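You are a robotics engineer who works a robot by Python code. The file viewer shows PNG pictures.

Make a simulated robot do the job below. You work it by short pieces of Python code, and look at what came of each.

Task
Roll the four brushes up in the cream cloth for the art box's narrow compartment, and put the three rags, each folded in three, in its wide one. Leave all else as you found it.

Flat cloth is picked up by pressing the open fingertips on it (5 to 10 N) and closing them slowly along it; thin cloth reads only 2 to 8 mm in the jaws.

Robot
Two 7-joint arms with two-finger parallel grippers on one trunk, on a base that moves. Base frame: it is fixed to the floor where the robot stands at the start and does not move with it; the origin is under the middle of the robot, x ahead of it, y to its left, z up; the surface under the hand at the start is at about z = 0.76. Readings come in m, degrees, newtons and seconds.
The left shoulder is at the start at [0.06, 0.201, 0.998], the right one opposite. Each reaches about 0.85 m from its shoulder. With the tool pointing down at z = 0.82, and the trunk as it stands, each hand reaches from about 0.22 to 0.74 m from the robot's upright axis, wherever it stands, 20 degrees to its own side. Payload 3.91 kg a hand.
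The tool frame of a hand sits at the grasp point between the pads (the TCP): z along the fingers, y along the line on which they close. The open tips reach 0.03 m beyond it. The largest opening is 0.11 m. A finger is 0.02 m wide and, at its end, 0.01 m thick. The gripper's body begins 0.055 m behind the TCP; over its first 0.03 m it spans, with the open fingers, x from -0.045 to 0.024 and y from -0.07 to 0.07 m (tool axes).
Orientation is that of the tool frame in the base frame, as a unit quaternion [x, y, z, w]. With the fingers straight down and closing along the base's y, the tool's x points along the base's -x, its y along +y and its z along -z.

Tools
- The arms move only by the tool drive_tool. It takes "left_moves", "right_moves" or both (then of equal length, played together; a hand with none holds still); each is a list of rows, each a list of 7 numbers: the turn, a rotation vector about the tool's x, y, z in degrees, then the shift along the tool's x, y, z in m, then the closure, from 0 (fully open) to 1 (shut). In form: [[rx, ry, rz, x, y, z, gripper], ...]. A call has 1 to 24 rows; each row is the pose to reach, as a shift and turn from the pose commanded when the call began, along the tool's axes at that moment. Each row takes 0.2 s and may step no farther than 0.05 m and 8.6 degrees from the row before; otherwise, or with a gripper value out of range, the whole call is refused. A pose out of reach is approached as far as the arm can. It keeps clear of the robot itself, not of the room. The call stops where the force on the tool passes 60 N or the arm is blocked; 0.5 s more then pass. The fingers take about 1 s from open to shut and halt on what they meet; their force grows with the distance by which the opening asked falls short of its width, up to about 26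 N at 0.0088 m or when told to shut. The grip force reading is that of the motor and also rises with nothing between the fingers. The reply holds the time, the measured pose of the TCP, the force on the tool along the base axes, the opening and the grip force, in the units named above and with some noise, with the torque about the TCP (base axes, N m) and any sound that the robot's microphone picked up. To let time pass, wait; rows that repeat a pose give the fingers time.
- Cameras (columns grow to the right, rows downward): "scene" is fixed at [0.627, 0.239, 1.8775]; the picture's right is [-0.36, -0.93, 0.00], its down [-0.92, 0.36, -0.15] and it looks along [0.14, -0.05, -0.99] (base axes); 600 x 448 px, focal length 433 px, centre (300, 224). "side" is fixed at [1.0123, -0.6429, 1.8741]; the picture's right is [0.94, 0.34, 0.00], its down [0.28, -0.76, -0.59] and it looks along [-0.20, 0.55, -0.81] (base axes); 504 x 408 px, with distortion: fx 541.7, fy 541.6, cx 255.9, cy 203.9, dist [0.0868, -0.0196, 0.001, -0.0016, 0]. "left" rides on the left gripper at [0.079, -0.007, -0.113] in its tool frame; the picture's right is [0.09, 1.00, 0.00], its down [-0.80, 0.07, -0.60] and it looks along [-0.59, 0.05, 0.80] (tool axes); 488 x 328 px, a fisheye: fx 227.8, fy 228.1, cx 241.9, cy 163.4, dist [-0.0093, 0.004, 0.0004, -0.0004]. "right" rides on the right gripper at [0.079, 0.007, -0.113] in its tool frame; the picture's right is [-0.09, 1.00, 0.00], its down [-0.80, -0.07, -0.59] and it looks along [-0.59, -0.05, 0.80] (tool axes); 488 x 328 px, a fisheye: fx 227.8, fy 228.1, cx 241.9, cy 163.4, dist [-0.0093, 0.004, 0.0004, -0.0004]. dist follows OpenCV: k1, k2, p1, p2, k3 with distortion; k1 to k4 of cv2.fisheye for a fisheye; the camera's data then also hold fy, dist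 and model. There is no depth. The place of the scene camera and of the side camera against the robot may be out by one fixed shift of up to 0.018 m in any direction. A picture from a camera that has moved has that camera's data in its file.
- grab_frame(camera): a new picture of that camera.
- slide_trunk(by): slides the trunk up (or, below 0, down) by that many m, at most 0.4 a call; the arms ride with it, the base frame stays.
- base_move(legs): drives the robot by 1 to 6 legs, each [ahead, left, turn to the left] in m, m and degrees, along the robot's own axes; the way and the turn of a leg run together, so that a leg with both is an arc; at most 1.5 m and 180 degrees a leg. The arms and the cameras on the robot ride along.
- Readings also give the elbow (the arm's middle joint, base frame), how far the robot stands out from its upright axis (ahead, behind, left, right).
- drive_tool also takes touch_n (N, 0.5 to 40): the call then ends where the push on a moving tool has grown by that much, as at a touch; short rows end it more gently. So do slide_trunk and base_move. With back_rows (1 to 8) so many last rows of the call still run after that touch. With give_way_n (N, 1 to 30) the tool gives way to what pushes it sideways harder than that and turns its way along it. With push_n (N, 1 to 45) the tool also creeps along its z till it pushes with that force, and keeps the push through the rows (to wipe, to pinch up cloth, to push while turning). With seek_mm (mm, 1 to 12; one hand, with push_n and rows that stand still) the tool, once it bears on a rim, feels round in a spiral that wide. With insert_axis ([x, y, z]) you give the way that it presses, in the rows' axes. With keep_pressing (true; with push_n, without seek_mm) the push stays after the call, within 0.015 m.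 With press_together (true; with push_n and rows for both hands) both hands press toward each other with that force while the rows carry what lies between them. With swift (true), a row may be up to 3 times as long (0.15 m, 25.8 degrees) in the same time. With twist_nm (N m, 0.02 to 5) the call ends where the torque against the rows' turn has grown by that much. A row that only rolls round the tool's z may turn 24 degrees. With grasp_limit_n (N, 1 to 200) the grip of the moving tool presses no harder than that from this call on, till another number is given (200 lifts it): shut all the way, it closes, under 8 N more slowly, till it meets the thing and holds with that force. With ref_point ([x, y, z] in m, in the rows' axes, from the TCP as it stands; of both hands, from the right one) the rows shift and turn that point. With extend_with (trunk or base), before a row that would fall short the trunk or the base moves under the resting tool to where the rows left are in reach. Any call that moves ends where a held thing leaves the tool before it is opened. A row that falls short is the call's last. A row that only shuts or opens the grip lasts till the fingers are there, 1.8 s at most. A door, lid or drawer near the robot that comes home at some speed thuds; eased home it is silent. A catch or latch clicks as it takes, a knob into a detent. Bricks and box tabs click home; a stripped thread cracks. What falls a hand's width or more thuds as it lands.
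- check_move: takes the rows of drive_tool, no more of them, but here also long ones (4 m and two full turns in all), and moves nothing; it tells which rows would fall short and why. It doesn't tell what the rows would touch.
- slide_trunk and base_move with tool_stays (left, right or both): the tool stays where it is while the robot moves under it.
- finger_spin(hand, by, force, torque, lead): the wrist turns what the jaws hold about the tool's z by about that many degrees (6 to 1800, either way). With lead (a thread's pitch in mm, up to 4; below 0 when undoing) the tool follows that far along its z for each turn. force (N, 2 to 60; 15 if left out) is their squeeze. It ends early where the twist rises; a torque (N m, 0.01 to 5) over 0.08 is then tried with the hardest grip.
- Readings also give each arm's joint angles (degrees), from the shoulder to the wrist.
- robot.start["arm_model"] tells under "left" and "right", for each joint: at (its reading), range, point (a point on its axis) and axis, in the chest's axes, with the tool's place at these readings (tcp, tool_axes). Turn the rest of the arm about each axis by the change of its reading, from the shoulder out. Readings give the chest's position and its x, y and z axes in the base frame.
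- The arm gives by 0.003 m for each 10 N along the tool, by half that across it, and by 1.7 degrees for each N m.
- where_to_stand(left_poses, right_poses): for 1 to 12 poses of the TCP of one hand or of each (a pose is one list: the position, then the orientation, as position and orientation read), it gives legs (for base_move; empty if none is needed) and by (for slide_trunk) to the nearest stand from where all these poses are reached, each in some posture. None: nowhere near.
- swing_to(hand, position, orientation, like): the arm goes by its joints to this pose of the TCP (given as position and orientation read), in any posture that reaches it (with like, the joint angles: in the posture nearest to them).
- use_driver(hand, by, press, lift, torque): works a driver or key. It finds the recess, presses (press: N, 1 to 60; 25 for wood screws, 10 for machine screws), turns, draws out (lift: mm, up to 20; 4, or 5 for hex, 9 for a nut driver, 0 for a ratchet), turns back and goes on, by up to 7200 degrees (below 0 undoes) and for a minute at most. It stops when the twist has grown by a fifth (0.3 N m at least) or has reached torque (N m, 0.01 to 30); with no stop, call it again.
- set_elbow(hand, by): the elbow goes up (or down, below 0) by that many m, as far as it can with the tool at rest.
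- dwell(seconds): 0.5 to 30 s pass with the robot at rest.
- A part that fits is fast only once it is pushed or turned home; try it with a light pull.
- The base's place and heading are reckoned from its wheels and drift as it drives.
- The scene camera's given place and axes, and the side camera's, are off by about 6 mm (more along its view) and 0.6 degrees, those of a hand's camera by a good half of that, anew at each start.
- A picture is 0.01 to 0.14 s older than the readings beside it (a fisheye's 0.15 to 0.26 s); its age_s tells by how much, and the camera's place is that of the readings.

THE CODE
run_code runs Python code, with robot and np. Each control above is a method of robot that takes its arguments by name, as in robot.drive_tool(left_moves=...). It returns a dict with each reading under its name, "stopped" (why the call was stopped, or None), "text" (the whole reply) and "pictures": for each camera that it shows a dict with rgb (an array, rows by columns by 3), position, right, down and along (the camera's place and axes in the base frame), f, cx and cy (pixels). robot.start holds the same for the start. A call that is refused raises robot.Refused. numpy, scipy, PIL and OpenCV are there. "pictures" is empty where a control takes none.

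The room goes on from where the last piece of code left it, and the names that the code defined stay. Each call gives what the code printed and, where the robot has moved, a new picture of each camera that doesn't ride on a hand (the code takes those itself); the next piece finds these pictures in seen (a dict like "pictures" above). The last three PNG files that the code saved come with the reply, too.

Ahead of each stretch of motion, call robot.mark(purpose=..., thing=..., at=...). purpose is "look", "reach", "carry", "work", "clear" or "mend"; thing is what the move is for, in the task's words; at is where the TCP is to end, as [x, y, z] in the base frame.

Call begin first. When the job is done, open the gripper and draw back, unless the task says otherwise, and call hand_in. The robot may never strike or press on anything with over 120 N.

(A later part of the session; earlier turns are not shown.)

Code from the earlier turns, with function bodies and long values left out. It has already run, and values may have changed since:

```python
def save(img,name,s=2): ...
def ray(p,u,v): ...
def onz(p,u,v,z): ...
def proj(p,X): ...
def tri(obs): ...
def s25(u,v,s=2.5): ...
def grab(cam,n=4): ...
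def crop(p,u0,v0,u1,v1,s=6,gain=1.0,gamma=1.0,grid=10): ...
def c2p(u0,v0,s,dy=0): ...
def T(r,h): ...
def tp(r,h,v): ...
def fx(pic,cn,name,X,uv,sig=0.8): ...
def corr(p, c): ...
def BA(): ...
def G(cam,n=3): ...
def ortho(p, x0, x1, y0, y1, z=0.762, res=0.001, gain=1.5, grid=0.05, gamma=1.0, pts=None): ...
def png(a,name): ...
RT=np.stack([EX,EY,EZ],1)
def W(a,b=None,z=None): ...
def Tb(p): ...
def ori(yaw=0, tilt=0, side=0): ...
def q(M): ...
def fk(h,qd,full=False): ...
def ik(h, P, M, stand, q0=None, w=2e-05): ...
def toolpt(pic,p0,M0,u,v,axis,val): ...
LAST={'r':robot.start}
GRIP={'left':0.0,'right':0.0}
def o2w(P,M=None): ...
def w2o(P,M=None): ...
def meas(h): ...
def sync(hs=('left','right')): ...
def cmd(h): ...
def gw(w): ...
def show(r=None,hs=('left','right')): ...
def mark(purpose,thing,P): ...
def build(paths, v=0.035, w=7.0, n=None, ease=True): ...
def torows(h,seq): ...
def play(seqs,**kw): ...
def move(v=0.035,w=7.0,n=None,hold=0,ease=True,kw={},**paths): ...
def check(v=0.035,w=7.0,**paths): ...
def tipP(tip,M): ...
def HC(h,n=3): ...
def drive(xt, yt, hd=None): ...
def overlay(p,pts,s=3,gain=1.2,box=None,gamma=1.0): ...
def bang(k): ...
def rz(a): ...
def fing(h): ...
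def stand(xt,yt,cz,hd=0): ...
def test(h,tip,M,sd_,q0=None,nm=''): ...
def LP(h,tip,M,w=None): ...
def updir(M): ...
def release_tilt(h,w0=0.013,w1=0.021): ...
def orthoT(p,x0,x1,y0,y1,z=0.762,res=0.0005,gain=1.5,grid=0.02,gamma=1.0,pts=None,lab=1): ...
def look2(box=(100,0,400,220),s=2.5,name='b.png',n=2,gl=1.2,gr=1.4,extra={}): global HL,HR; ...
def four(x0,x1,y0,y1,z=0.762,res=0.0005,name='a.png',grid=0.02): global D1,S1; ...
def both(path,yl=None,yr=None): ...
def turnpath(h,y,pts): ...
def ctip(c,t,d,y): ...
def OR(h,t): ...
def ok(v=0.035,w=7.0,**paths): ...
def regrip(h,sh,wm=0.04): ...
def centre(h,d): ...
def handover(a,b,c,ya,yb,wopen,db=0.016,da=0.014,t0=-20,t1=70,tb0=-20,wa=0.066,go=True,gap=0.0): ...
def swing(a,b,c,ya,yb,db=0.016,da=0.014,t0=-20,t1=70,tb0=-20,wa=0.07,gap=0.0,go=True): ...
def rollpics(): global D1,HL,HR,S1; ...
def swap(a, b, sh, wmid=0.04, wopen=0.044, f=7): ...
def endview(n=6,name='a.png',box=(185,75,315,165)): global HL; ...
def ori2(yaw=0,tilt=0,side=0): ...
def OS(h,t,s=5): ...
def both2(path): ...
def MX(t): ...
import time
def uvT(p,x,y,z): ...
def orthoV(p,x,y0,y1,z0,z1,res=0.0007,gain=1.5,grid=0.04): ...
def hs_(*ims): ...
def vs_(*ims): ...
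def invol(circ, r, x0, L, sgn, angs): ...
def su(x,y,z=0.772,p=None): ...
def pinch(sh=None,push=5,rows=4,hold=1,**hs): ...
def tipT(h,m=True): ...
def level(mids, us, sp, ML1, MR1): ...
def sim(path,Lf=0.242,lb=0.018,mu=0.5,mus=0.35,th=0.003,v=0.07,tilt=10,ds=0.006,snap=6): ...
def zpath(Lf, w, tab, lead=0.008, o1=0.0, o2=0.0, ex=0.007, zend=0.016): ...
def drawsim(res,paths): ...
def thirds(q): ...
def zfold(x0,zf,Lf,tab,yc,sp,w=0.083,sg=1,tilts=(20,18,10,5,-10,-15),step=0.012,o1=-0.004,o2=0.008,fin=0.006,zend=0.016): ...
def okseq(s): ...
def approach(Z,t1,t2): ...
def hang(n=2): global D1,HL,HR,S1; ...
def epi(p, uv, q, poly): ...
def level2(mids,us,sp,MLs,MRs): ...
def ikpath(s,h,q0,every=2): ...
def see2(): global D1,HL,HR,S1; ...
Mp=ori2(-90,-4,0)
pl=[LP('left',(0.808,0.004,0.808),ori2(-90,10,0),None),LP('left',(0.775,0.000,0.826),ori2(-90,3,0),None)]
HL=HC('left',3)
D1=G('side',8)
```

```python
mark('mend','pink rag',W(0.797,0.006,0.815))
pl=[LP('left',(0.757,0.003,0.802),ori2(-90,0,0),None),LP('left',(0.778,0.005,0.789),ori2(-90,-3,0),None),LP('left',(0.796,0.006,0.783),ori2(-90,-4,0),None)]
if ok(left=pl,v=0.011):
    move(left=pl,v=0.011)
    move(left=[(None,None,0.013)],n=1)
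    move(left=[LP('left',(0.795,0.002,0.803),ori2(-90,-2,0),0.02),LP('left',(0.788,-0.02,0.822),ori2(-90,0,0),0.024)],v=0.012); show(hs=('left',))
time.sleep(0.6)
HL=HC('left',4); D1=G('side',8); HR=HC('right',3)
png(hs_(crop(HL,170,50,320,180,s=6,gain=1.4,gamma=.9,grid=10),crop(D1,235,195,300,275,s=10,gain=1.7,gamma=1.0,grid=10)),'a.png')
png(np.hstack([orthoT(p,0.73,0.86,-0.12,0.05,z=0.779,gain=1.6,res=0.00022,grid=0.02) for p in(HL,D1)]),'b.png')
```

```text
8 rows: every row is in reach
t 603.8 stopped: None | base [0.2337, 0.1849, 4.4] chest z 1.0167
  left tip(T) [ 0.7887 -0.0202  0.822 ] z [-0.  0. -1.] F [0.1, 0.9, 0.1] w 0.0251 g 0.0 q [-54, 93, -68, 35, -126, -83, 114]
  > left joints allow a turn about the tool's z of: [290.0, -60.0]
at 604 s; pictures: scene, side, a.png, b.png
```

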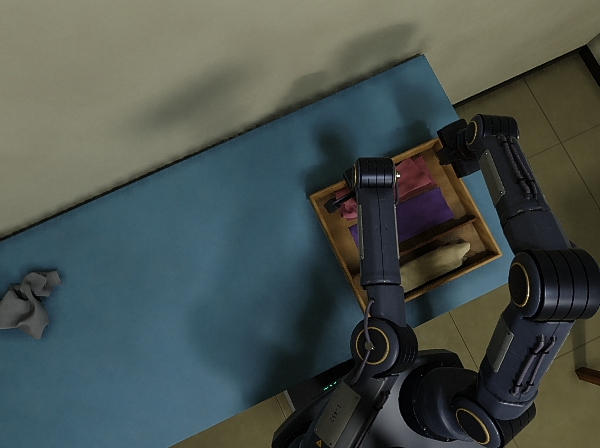

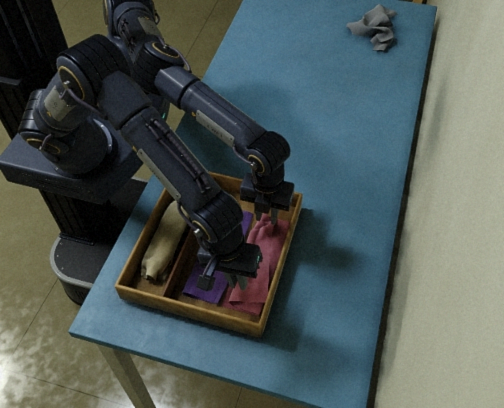

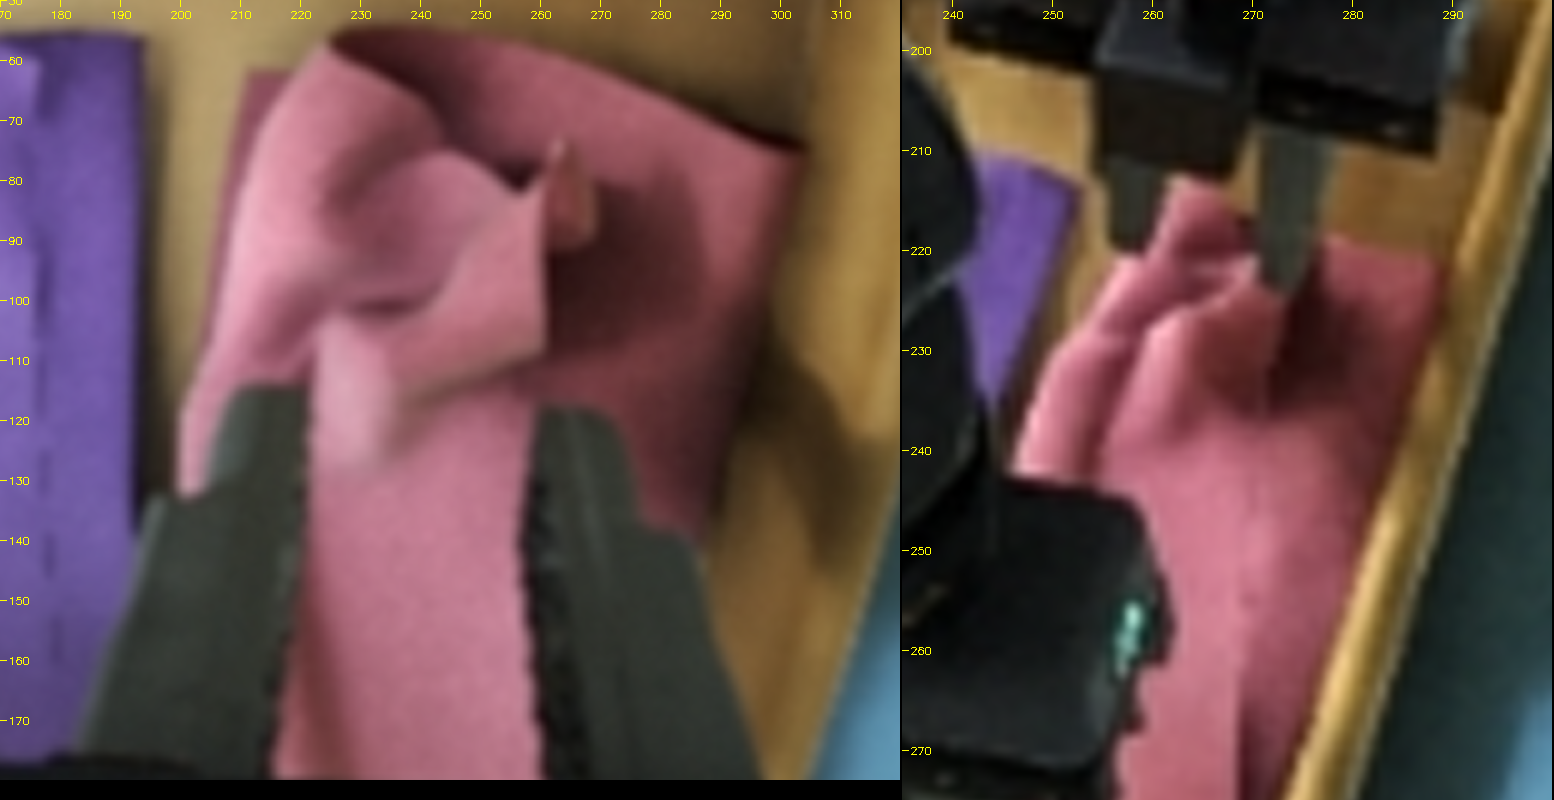

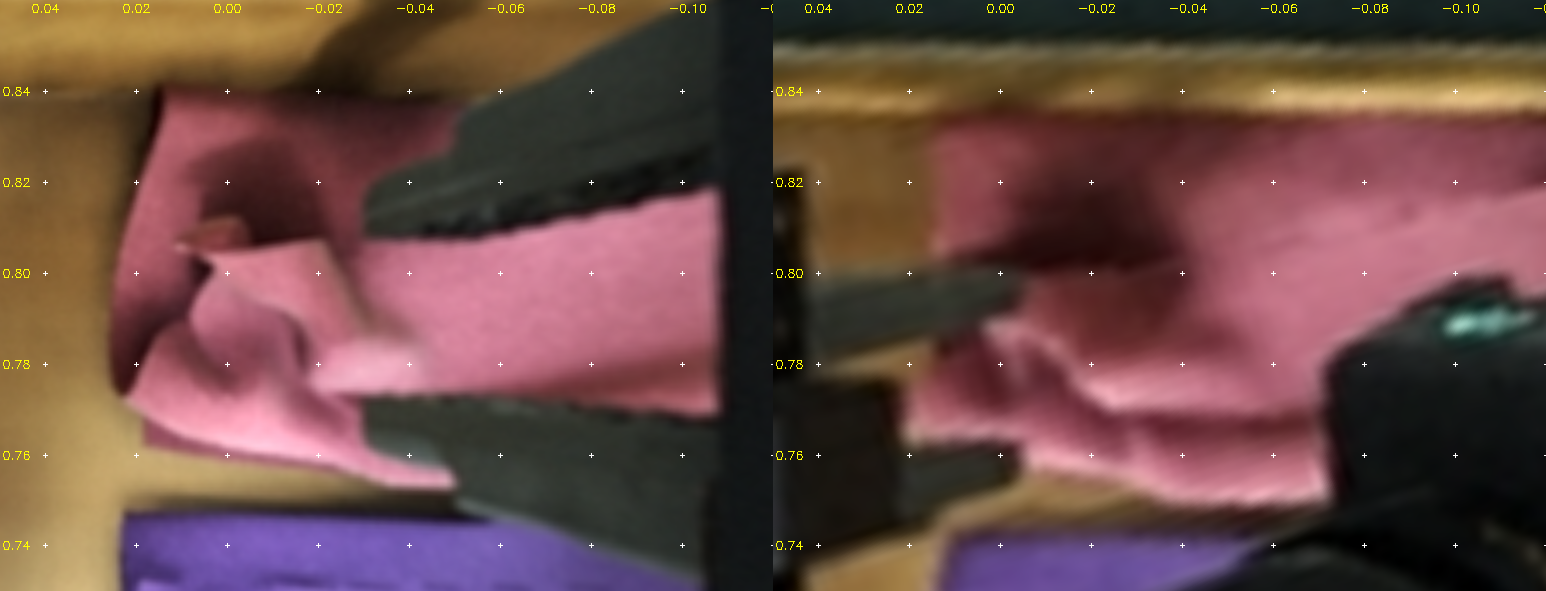

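```python
Ms=ori2(-130,0,0)
mark('mend','pink rag',W(0.80,-0.002,0.806))
pl=[LP('left',(0.790,-0.004,0.797),Ms,0.003)]
if ok(left=pl,v=0.02):
    move(left=pl,v=0.02,hold=1)
    r=move(left=[LP('left',(0.790,-0.004,0.768),Ms,None)],v=0.005,ease=False,kw=dict(touch_n=1.5)); show(hs=('left',))
HL=HC('left',3); D1=G('side',4)
png(hs_(crop(HL,170,50,320,180,s=6,gain=1.4,gamma=.9,grid=10),crop(D1,235,195,300,275,s=10,gain=1.7,gamma=1.0,grid=10)),'a.png')
```

```text
7 rows: every row is in reach
t 607.5 stopped: stopped in row 5 (left hand): the force on the tool changed by as much as was asked; the commanded pose now lies on the row's line, as far along as the tool got | base [0.2337, 0.1849, 4.4] chest z 1.0167
  left tip(T) [ 0.7911 -0.0037  0.781 ] z [ 0.  0. -1.] F [0.0, 0.7, 0.2] w 0.0035 g 0.1 q [-54, 94, -64, 40, -128, -77, 71]
  > left joints allow a turn about the tool's z of: [250.0, -100.0]
at 608 s; pictures: scene, side, a.png
```

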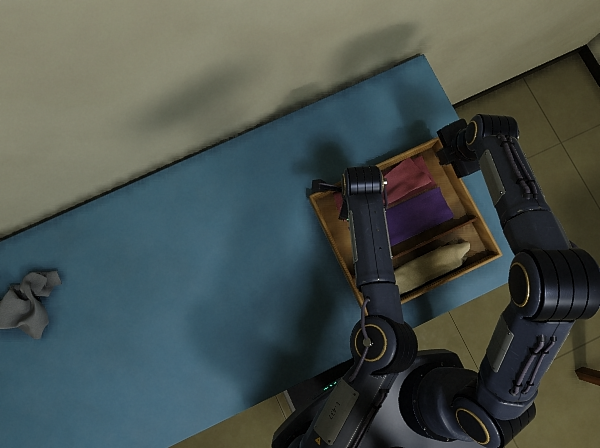

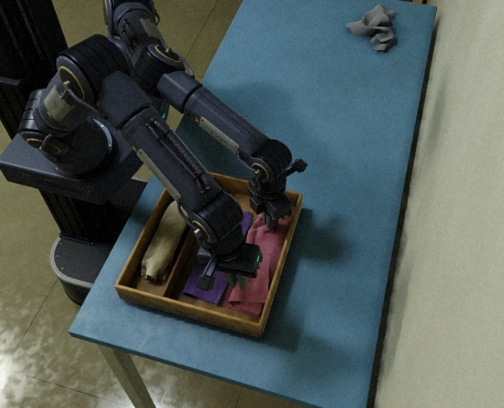

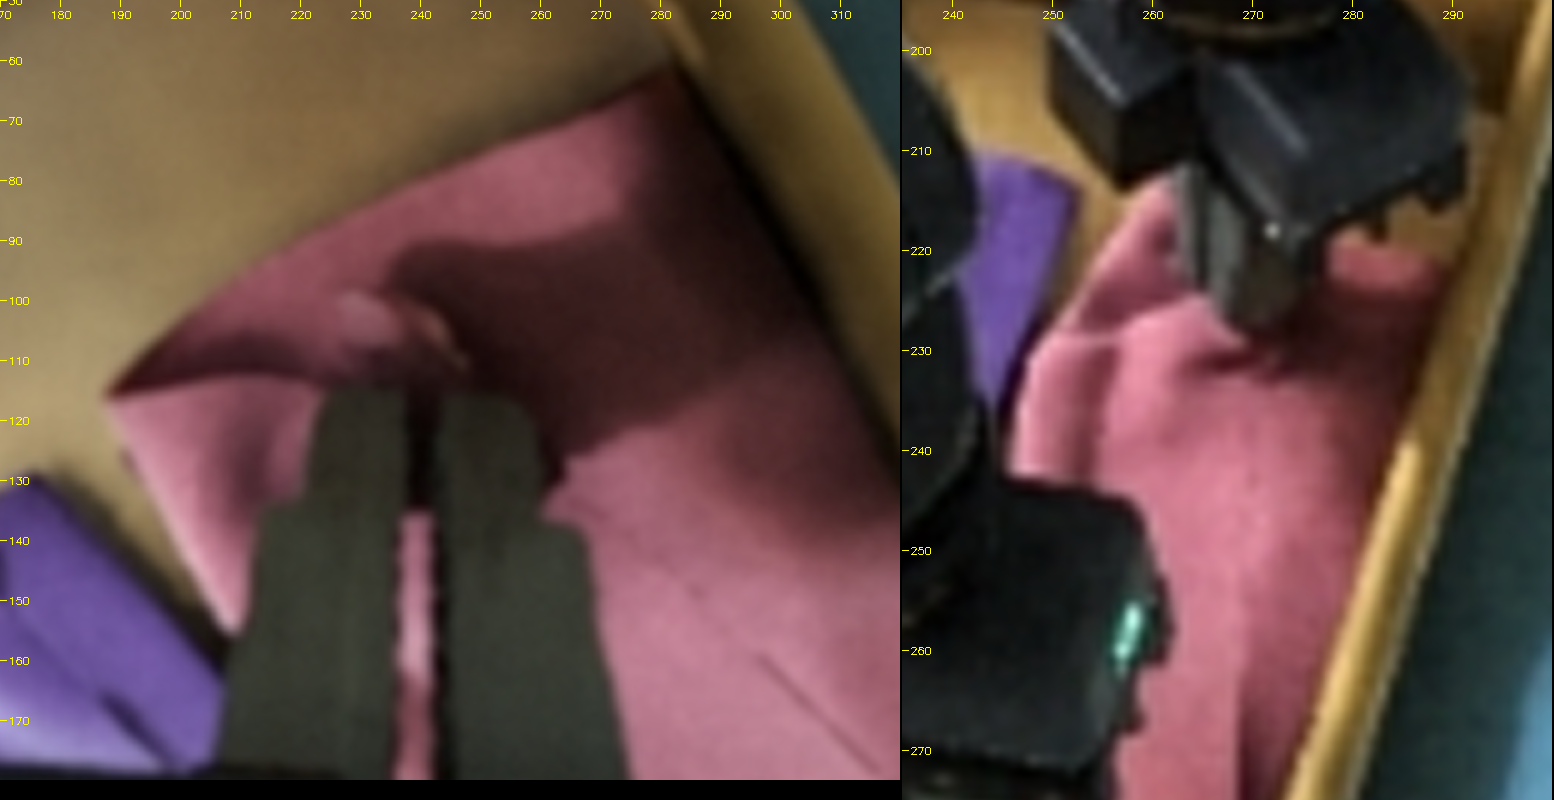

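```python
r=move(left=[LP('left',(0.790,-0.004,0.768),Ms,None)],v=0.004,ease=False,kw=dict(touch_n=2.8)); show(hs=('left',))
P,M=cmd('left'); g0=GRIP['left']; g1=gw(0.042); d=RT@np.array([0.010,0.002,0])
if tipT('left')[2]<0.780:
    r=play({'left':[(P,M,g0)]+[(P+d*u,M,g0+(g1-g0)*u) for u in np.arange(1,7)/6]+[(P+d,M,g1)]*2},push_n=2.5); show(hs=('left',)); sync()
    HL=HC('left',3); png(crop(HL,150,40,330,180,s=5,gain=1.4,gamma=.9,grid=10),'c.png')
    t=tipT('left')
    move(left=[LP('left',(t[0]-0.001,t[1],0.80),Ms,None),LP('left',(0.795,-0.02,0.83),ori2(-115,0,0),None)],v=0.015)
time.sleep(0.6)
HL=HC('left',4); D1=G('side',8)
png(hs_(crop(HL,160,40,320,180,s=5.6,gain=1.4,gamma=.9,grid=10),crop(D1,235,195,300,275,s=10,gain=1.7,gamma=1.0,grid=10)),'a.png')
png(np.hstack([orthoT(p,0.73,0.86,-0.12,0.05,z=0.779,gain=1.6,res=0.00022,grid=0.02) for p in(HL,D1)]),'b.png')
```

```text
t 609.1 stopped: stopped in row 4 (left hand): the force on the tool changed by as much as was asked; the commanded pose now lies on the row's line, as far along as the tool got | base [0.2337, 0.1849, 4.4] chest z 1.0167
  left tip(T) [ 0.7901 -0.0048  0.7716] z [ 0.  0. -1.] F [-0.2, 0.9, 2.2] w 0.0032 g 0.1 q [-54, 95, -64, 40, -128, -76, 71]
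  > left joints allow a turn about the tool's z of: [250.0, -100.0]
t 611.0 stopped: None | base [0.2337, 0.1849, 4.4] chest z 1.0167
  left tip(T) [ 0.7994 -0.002   0.7712] z [-0.    0.01 -1.  ] F [-0.5, 0.4, 2.3] w 0.0421 g 0.6 q [-52, 95, -64, 37, -128, -77, 72]
  > left joints allow a turn about the tool's z of: [250.0, -100.0]
at 613 s; pictures: scene, side, c.png, a.png, b.png
```

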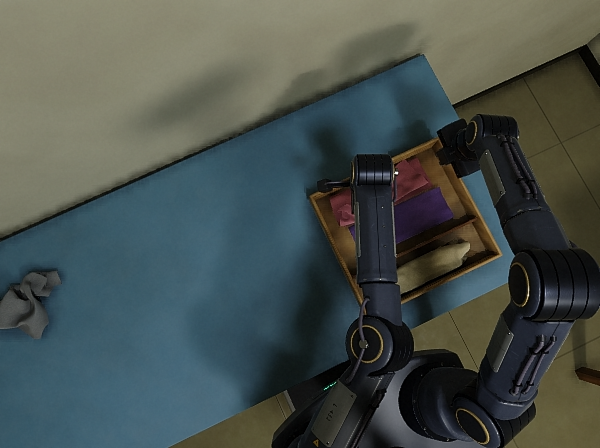

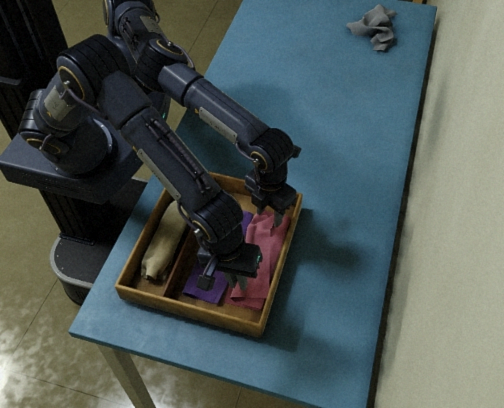

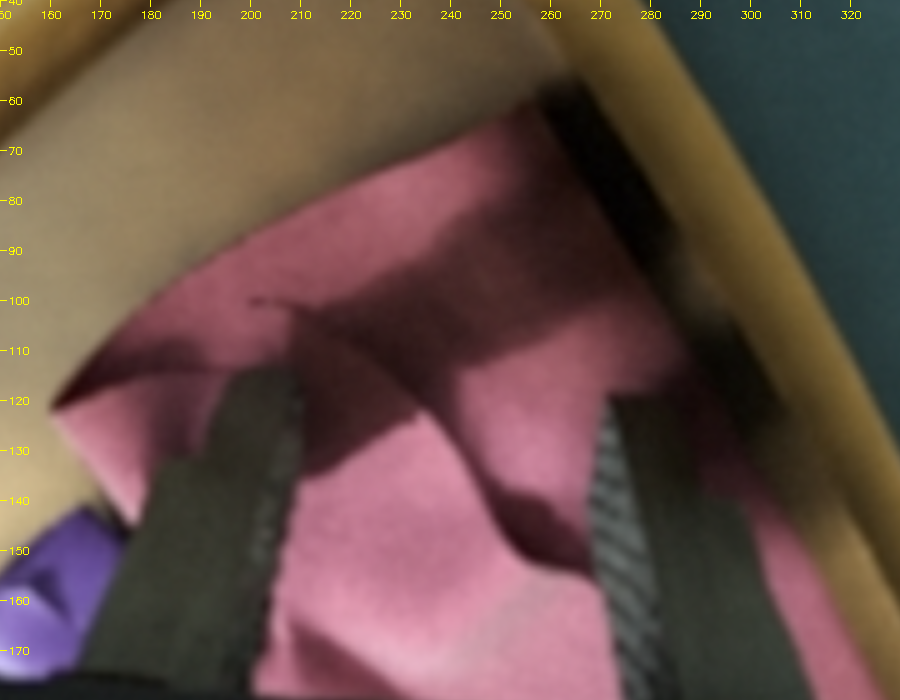

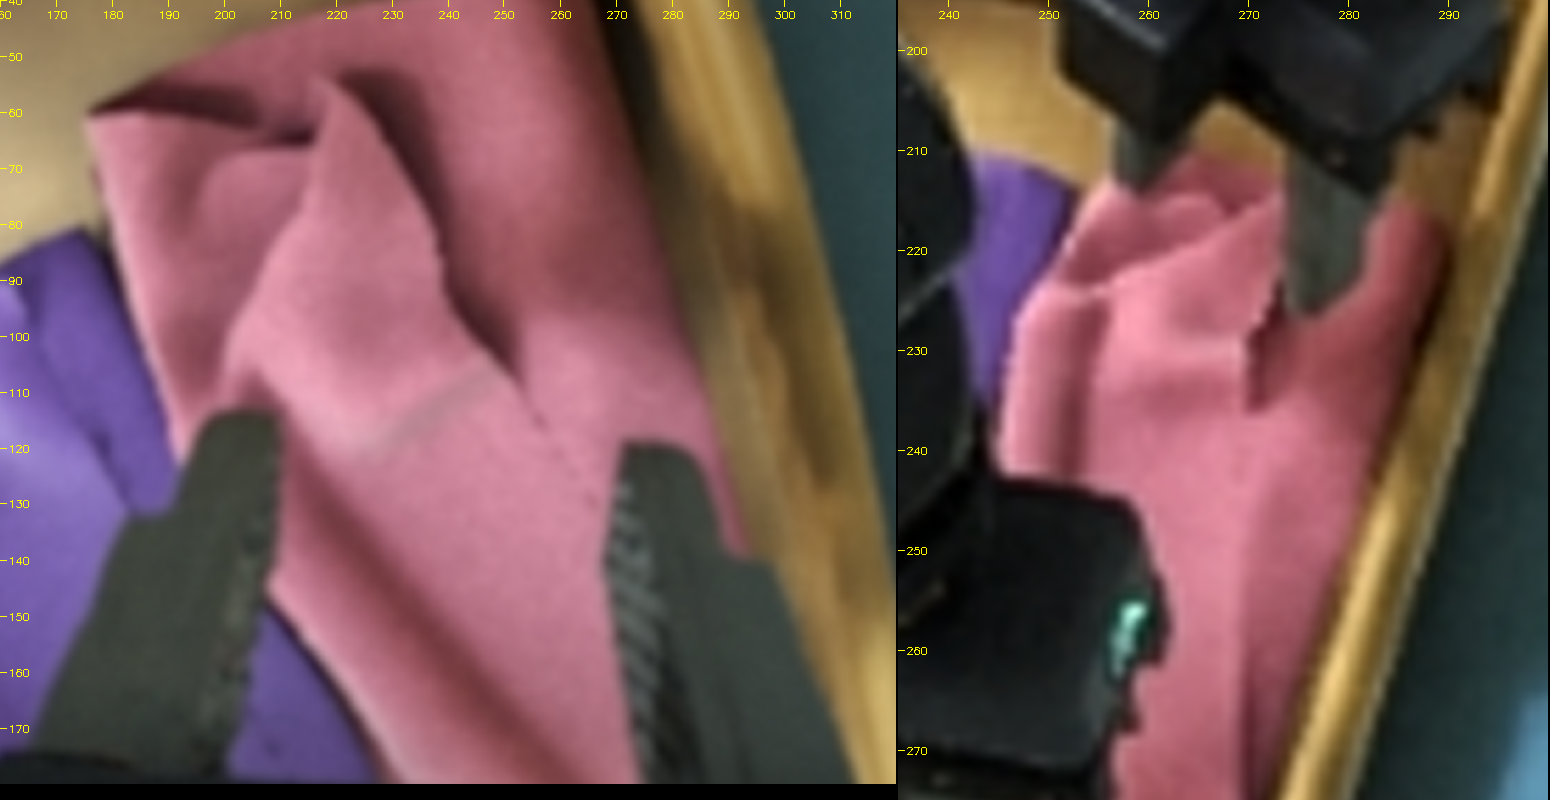

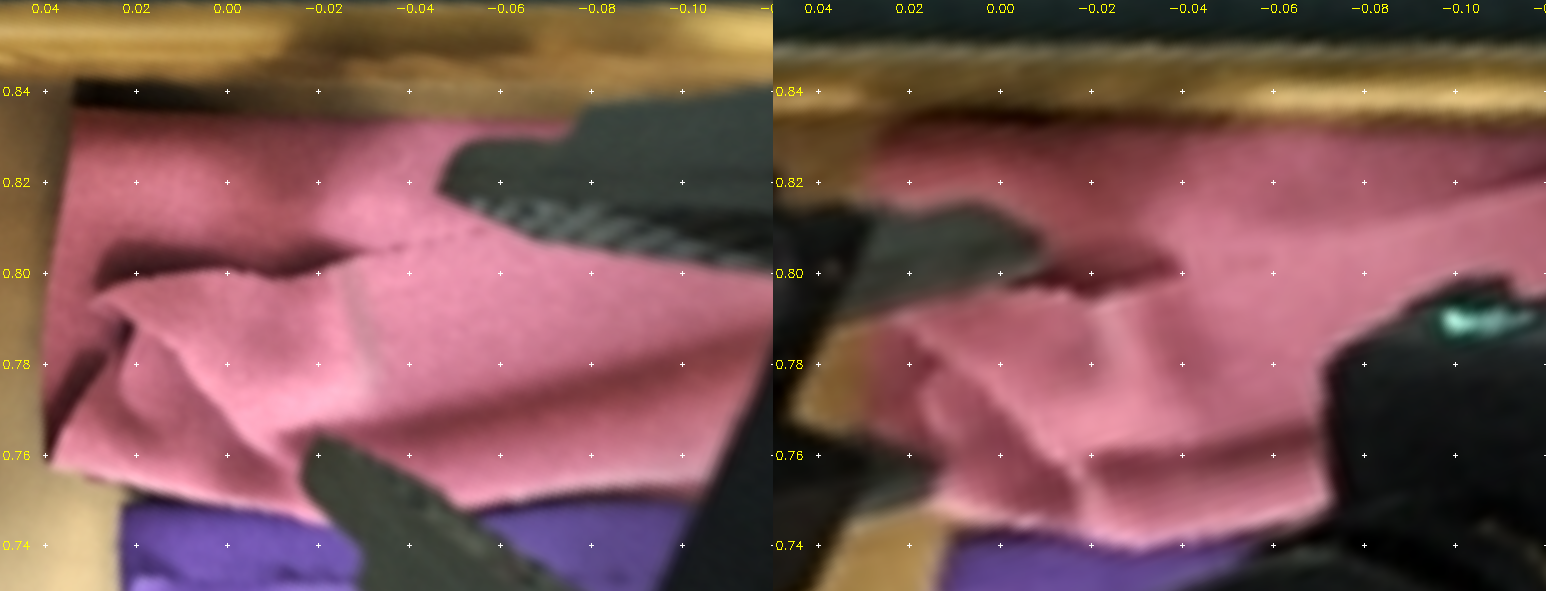

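```python
HL0=HL
for nm,ob in (('kink',[(HL,246,105),(D1,270,230)]),('pleat',[(HL,206,66.5),(D1,265,214.5)]),('ridge end',[(HL,200,104),(D1,254,224)]),('fold end',[(HL,175.5,61),(D1,255.5,213)])):
    X,e=tri(ob); print(nm,Tb(X).round(4),e)
mark('mend','pink rag',W(0.795,0.028,0.81))
pl=[LP('left',(0.796,0.030,0.808),ori2(-90,0,0),0.024)]
if ok(left=pl,v=0.02): move(left=pl,v=0.02); show(hs=('left',))
time.sleep(0.5)
HL=HC('left',4); D1=G('side',8)
png(hs_(crop(HL,180,70,310,190,s=6.6,gain=1.5,gamma=.9,grid=10),crop(D1,240,190,300,260,s=11.3,gain=1.7,gamma=1.0,grid=10)),'a.png')
```

```text
kink [ 0.7978 -0.0238  0.7803] [0.0023, 0.0023]
pleat [0.7743 0.022  0.7706] [0.0043, 0.0043]
ridge end [ 0.7542 -0.0108  0.7676] [0.0027, 0.0027]
fold end [0.7436 0.0371 0.7442] [0.0027, 0.0027]
5 rows: every row is in reach
t 614.4 stopped: None | base [0.2337, 0.1849, 4.4] chest z 1.0167
  left tip(T) [0.7962 0.0297 0.8072] z [ 0. -0. -1.] F [-0.3, 0.6, 0.2] w 0.0232 g 0.1 q [-56, 91, -69, 48, -124, -78, 104]
  > left joints allow a turn about the tool's z of: [290.0, -70.0]
at 614 s; pictures: scene, side, a.png
```

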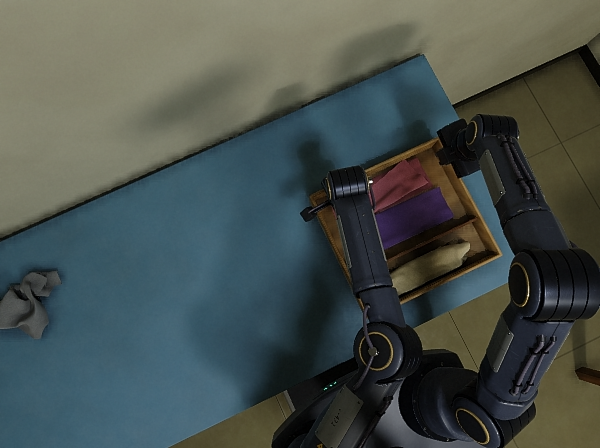

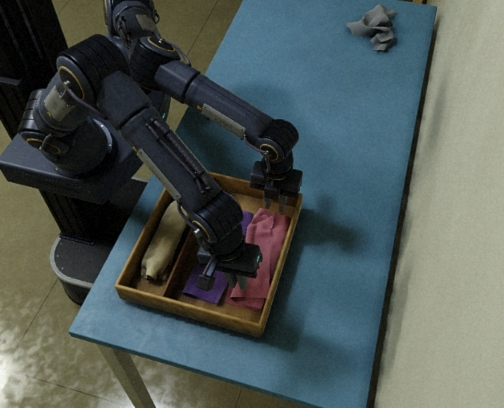

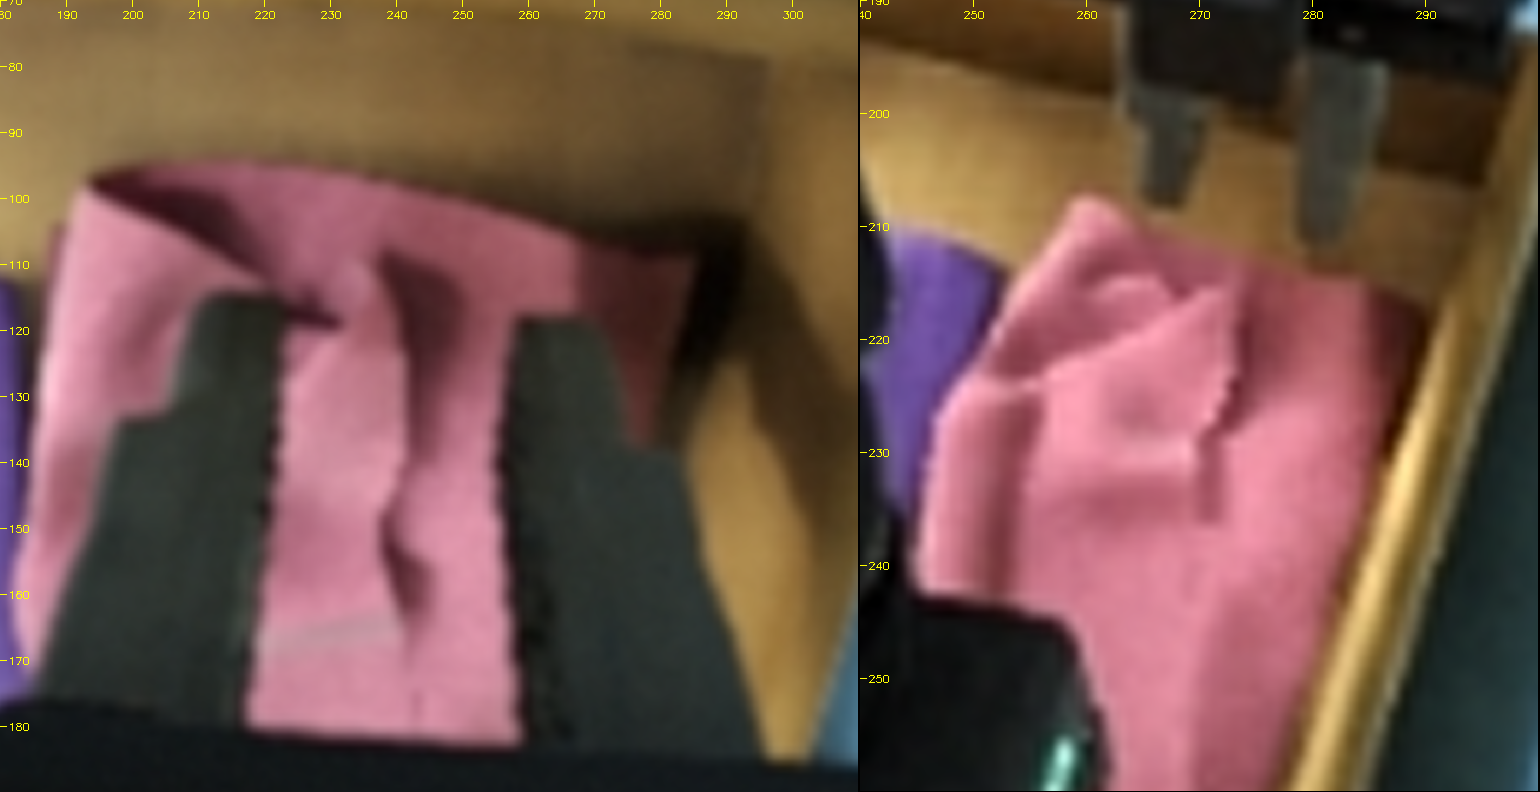

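```python
for nm,ob in (('corner hh',[(HL,235.5,108),(HL0,218,52)]),('corner hd',[(HL,235.5,108),(D1,273,213.5)]),('cross hh',[(HL,232,119.5),(HL0,215.5,65.5)]),('cross hd',[(HL,232,119.5),(D1,268.5,217)]),
  ('fold hh',[(HL,192.5,97.5),(HL0,175.5,61)]),('fold hd',[(HL,192.5,97.5),(D1,259.3,207.5)]),('kink hh',[(HL,240,163),(HL0,247,105.5)]),('kink hd',[(HL,240,163),(D1,269.7,229.5)]),('far hd',[(HL,285,109),(D1,290,217)])):
    X,e=tri(ob); print(nm,Tb(X).round(4),e)
png(np.hstack([orthoT(p,0.73,0.86,-0.12,0.05,z=0.779,gain=1.6,res=0.00022,grid=0.02) for p in(HL,D1)]),'b.png')
png(orthoT(D1,0.63,0.86,-0.28,0.08,z=0.776,gain=1.7,res=0.0003,grid=0.02),'a.png')
```

```text
corner hh [0.7932 0.0299 0.7703] [0.0007, 0.0007]
corner hd [0.7904 0.0301 0.7726] [0.0021, 0.0021]
cross hh [0.7892 0.0211 0.7775] [0.0011, 0.0011]
cross hd [0.7853 0.0179 0.7714] [0.005, 0.005]
fold hh [0.7558 0.0387 0.7733] [0.0001, 0.0001]
fold hd [0.7531 0.0379 0.7718] [0.0023, 0.0023]
kink hh [ 0.8003 -0.0271  0.7732] [0.0003, 0.0003]
kink hd [ 0.7973 -0.0222  0.7803] [0.0029, 0.0029]
far hd [0.833  0.0327 0.7724] [0.0022, 0.0022]
at 614 s; pictures: b.png, a.png
```

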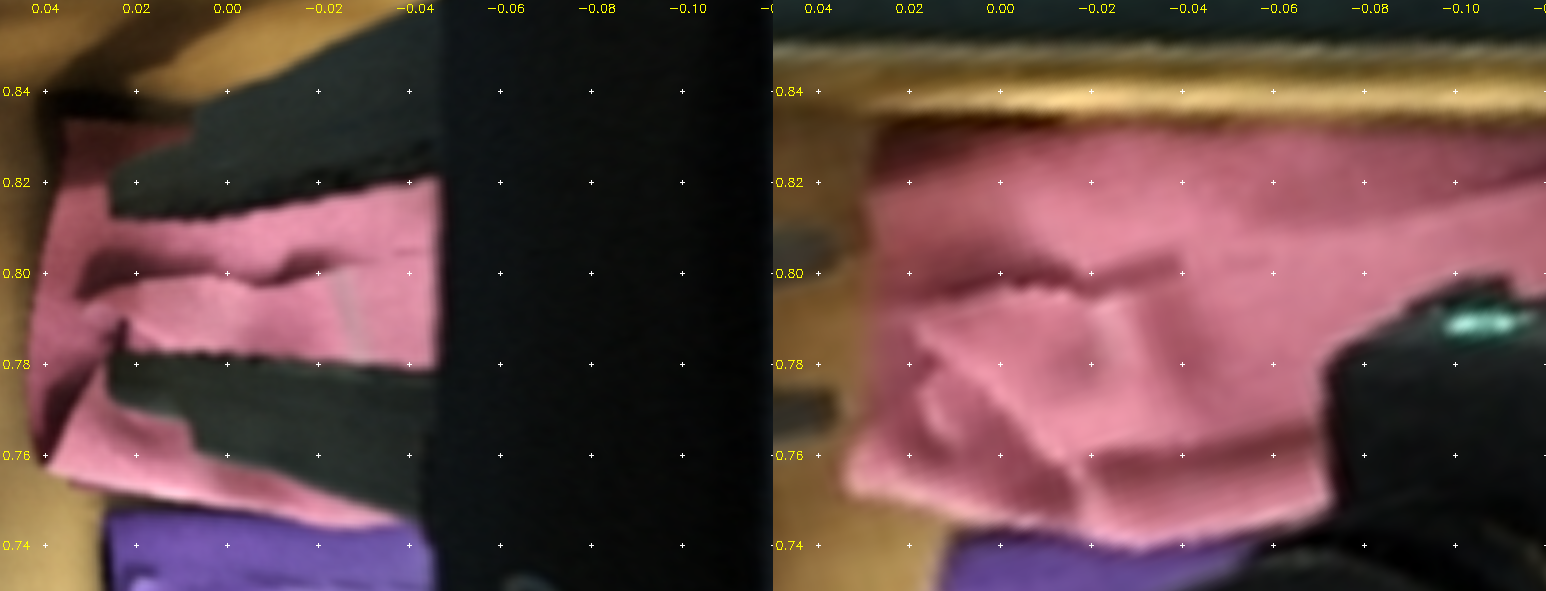

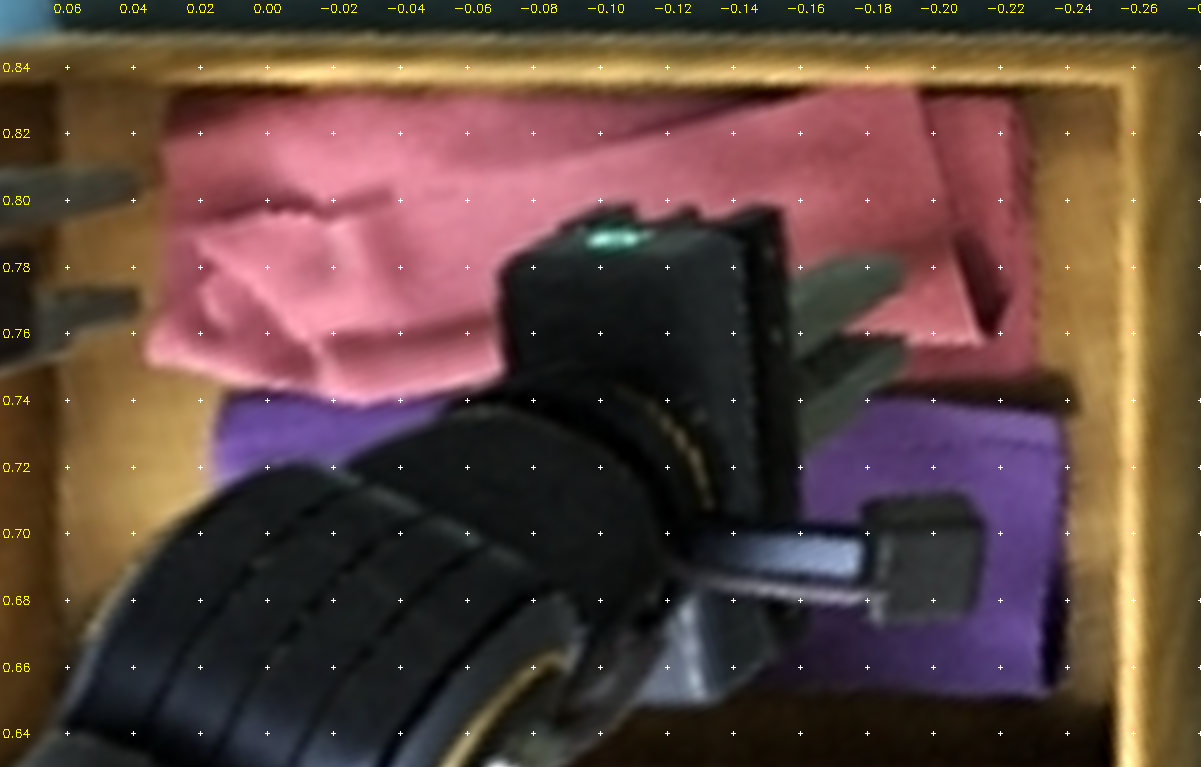

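```python
M0=ori2(-90,0,0)
mark('mend','pink rag',W(0.79,0.015,0.802))
move(left=[LP('left',(0.7965,0.015,0.786),M0,0.018)],v=0.012)
r=move(left=[LP('left',(0.7965,0.015,0.7718),M0,None)],v=0.004,ease=False,kw=dict(touch_n=2.8)); show(hs=('left',))
HL=HC('left',3); a=crop(HL,190,80,300,170,s=7,gain=1.6,gamma=.9,grid=10)
z=tipT('left',False)[2]
if z<0.7745:
    move(left=[LP('left',(0.789,0.015,z),M0,0.0)],n=3,hold=2,ease=False); show(hs=('left',))
    move(left=[LP('left',(0.788,0.016,0.80),M0,None)],v=0.01); show(hs=('left',))
HL=HC('left',3); D1=G('side',6)
png(hs_(a,crop(HL,190,60,300,170,s=7,gain=1.6,gamma=.9,grid=10)),'b.png')
png(crop(D1,235,190,300,270,s=10,gain=1.7,gamma=1.0,grid=10),'a.png')
```

```text
t 616.8 stopped: None | base [0.2337, 0.1849, 4.4] chest z 1.0167
  left tip(T) [0.7975 0.0143 0.772 ] z [ 0.01 -0.   -1.  ] F [0.0, 1.0, 1.4] w 0.0181 g 1.0 q [-54, 95, -68, 44, -123, -76, 107]
  > left joints allow a turn about the tool's z of: [290.0, -60.0]
t 617.9 stopped: None | base [0.2337, 0.1849, 4.4] chest z 1.0167
  left tip(T) [0.7899 0.0147 0.7719] z [ 0. -0. -1.] F [0.3, 1.1, 1.6] w 0.0011 g 0.2 q [-56, 94, -68, 47, -123, -75, 106]
  > left joints allow a turn about the tool's z of: [290.0, -70.0]
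t 619.2 stopped: None | base [0.2337, 0.1849, 4.4] chest z 1.0167
  left tip(T) [0.7883 0.0163 0.7994] z [ 0. -0. -1.] F [0.2, 0.7, 0.5] w 0.0 g 20.2 q [-57, 92, -68, 48, -124, -77, 106]
  > left joints allow a turn about the tool's z of: [290.0, -70.0]
at 619 s; pictures: scene, side, b.png, a.png
```

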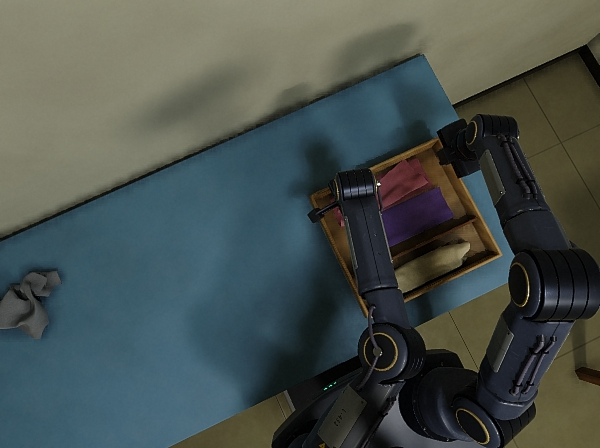

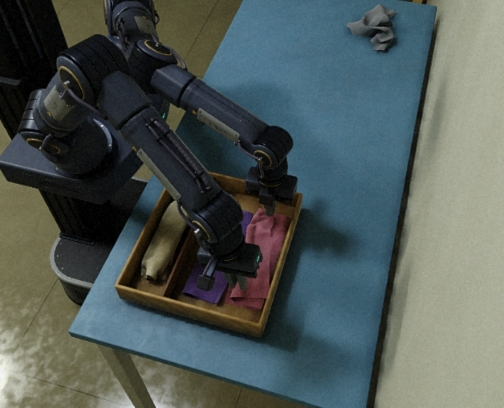

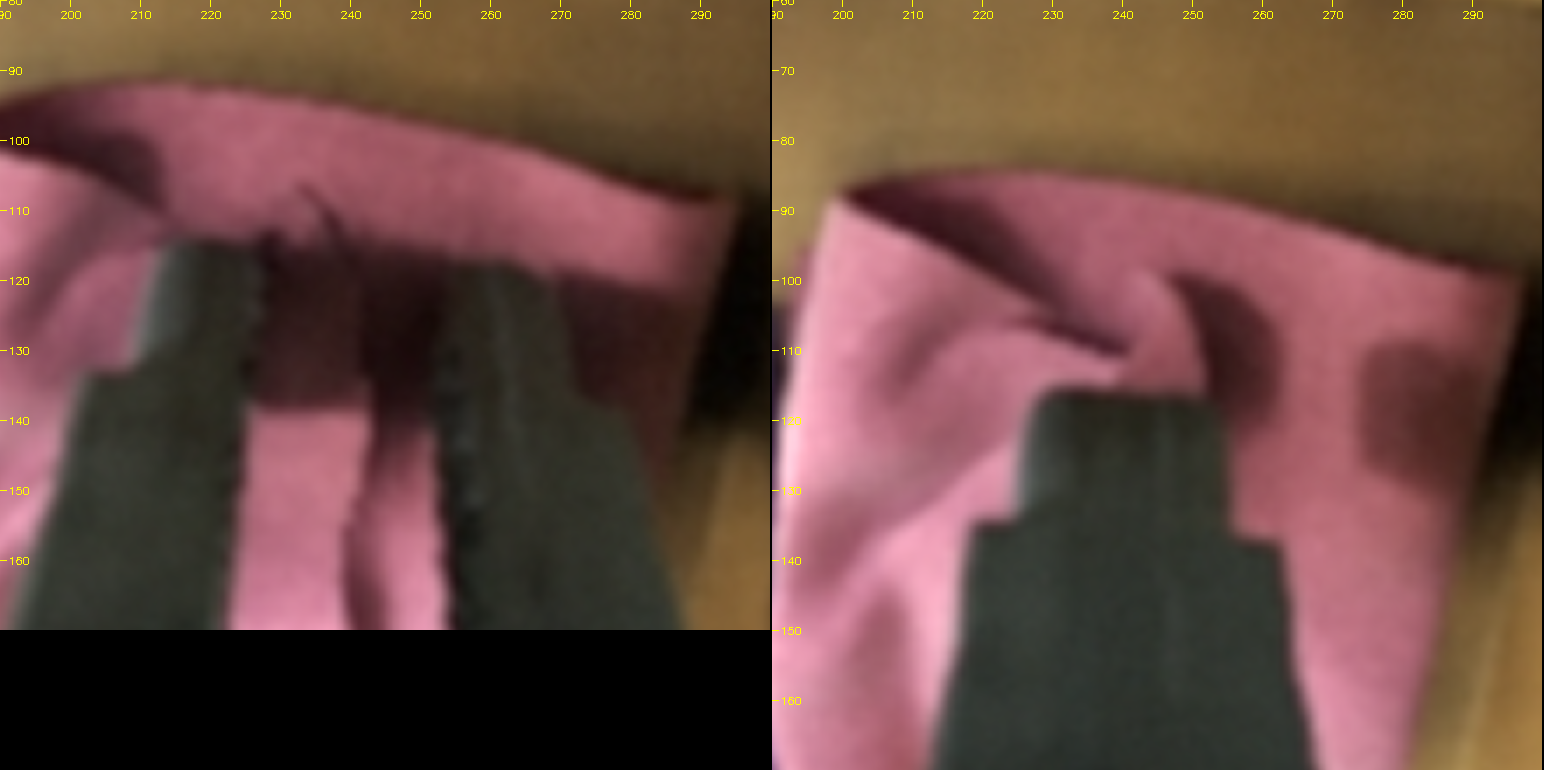

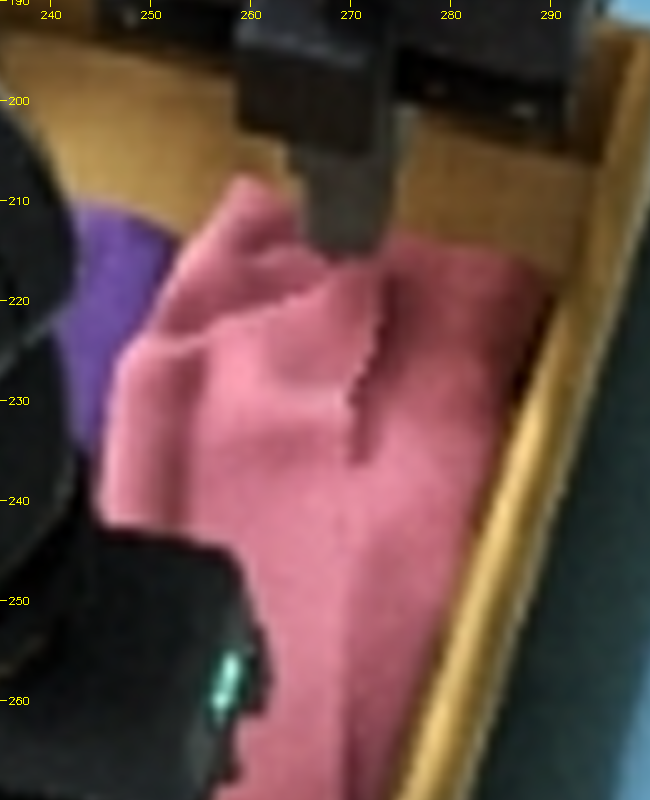

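```python
mark('mend','pink rag',W(0.79,0.027,0.805))
move(left=[LP('left',(0.795,0.0265,0.793),M0,0.021)],n=3,hold=1)
move(left=[LP('left',(0.795,0.0265,0.7742),M0,None)],v=0.007); show(hs=('left',))
HL=HC('left',3); a=crop(HL,190,90,300,180,s=7,gain=1.9,gamma=.8,grid=10)
png(a,'b.png')
```

```text
t 621.3 stopped: None | base [0.2337, 0.1849, 4.4] chest z 1.0167
  left tip(T) [0.7959 0.0258 0.7734] z [ 0.   -0.01 -1.  ] F [0.3, 0.7, 0.3] w 0.0211 g 0.1 q [-55, 94, -68, 48, -123, -75, 104]
  > left joints allow a turn about the tool's z of: [290.0, -70.0]
at 621 s; pictures: scene, side, b.png
```

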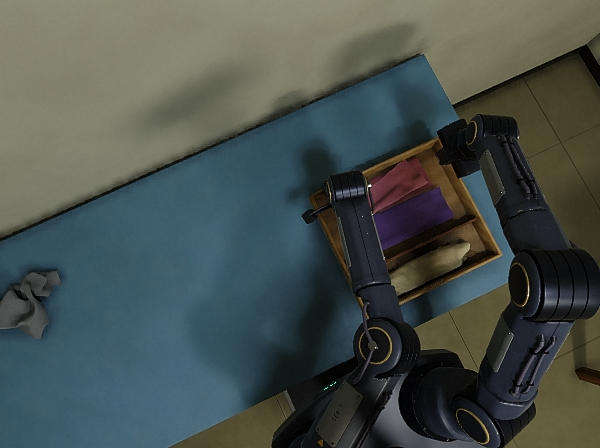

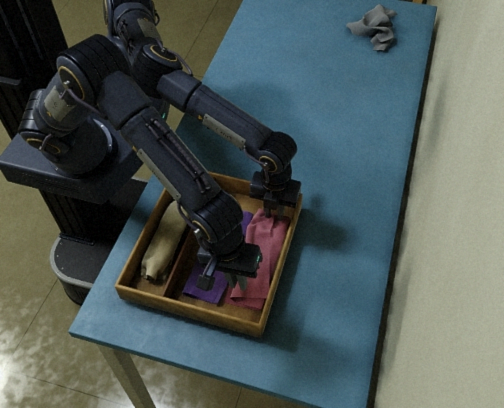

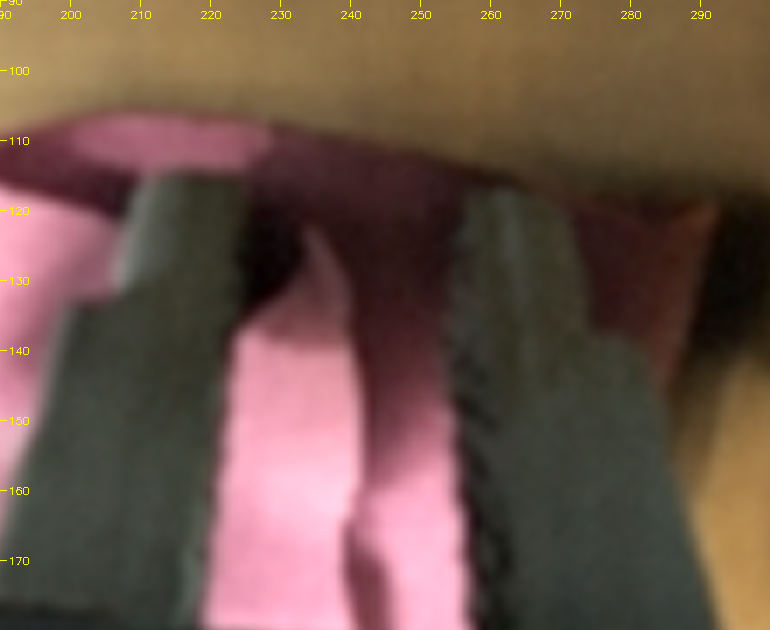

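```python
move(left=[LP('left',(0.790,0.0255,0.7738),M0,0.0)],n=2,hold=3,ease=False); show(hs=('left',))
if LAST['r']['left_gripper_force']<15: move(left=[(None,None,None)],n=1); show(hs=('left',))
print(GRIP)
if LAST['r']['left_width']>0.0005:
    move(left=[LP('left',(0.786,0.024,0.80),M0,None),LP('left',(0.780,0.020,0.835),M0,None)],v=0.012); show(hs=('left',))
time.sleep(0.5)
HL=HC('left',3); D1=G('side',8)
png(hs_(crop(HL,170,50,320,180,s=6,gain=1.5,gamma=.9,grid=10),crop(D1,235,180,300,260,s=10,gain=1.7,gamma=1.0,grid=10)),'a.png')
```

```text
t 622.4 stopped: None | base [0.2337, 0.1849, 4.4] chest z 1.0167
  left tip(T) [0.7904 0.0251 0.7745] z [ 0.   -0.01 -1.  ] F [0.0, 0.7, 3.4] w 0.0024 g 26.3 q [-56, 94, -68, 49, -122, -74, 104]
  > left joints allow a turn about the tool's z of: [290.0, -70.0]
{'left': 1.0, 'right': 0.9}
t 624.1 stopped: None | base [0.2337, 0.1849, 4.4] chest z 1.0167
  left tip(T) [0.7804 0.0203 0.8345] z [ 0. -0. -1.] F [0.0, 0.4, 0.2] w 0.0022 g 26.2 q [-59, 88, -70, 50, -124, -80, 105]
  > left joints allow a turn about the tool's z of: [290.0, -70.0]
at 624 s; pictures: scene, side, a.png
```

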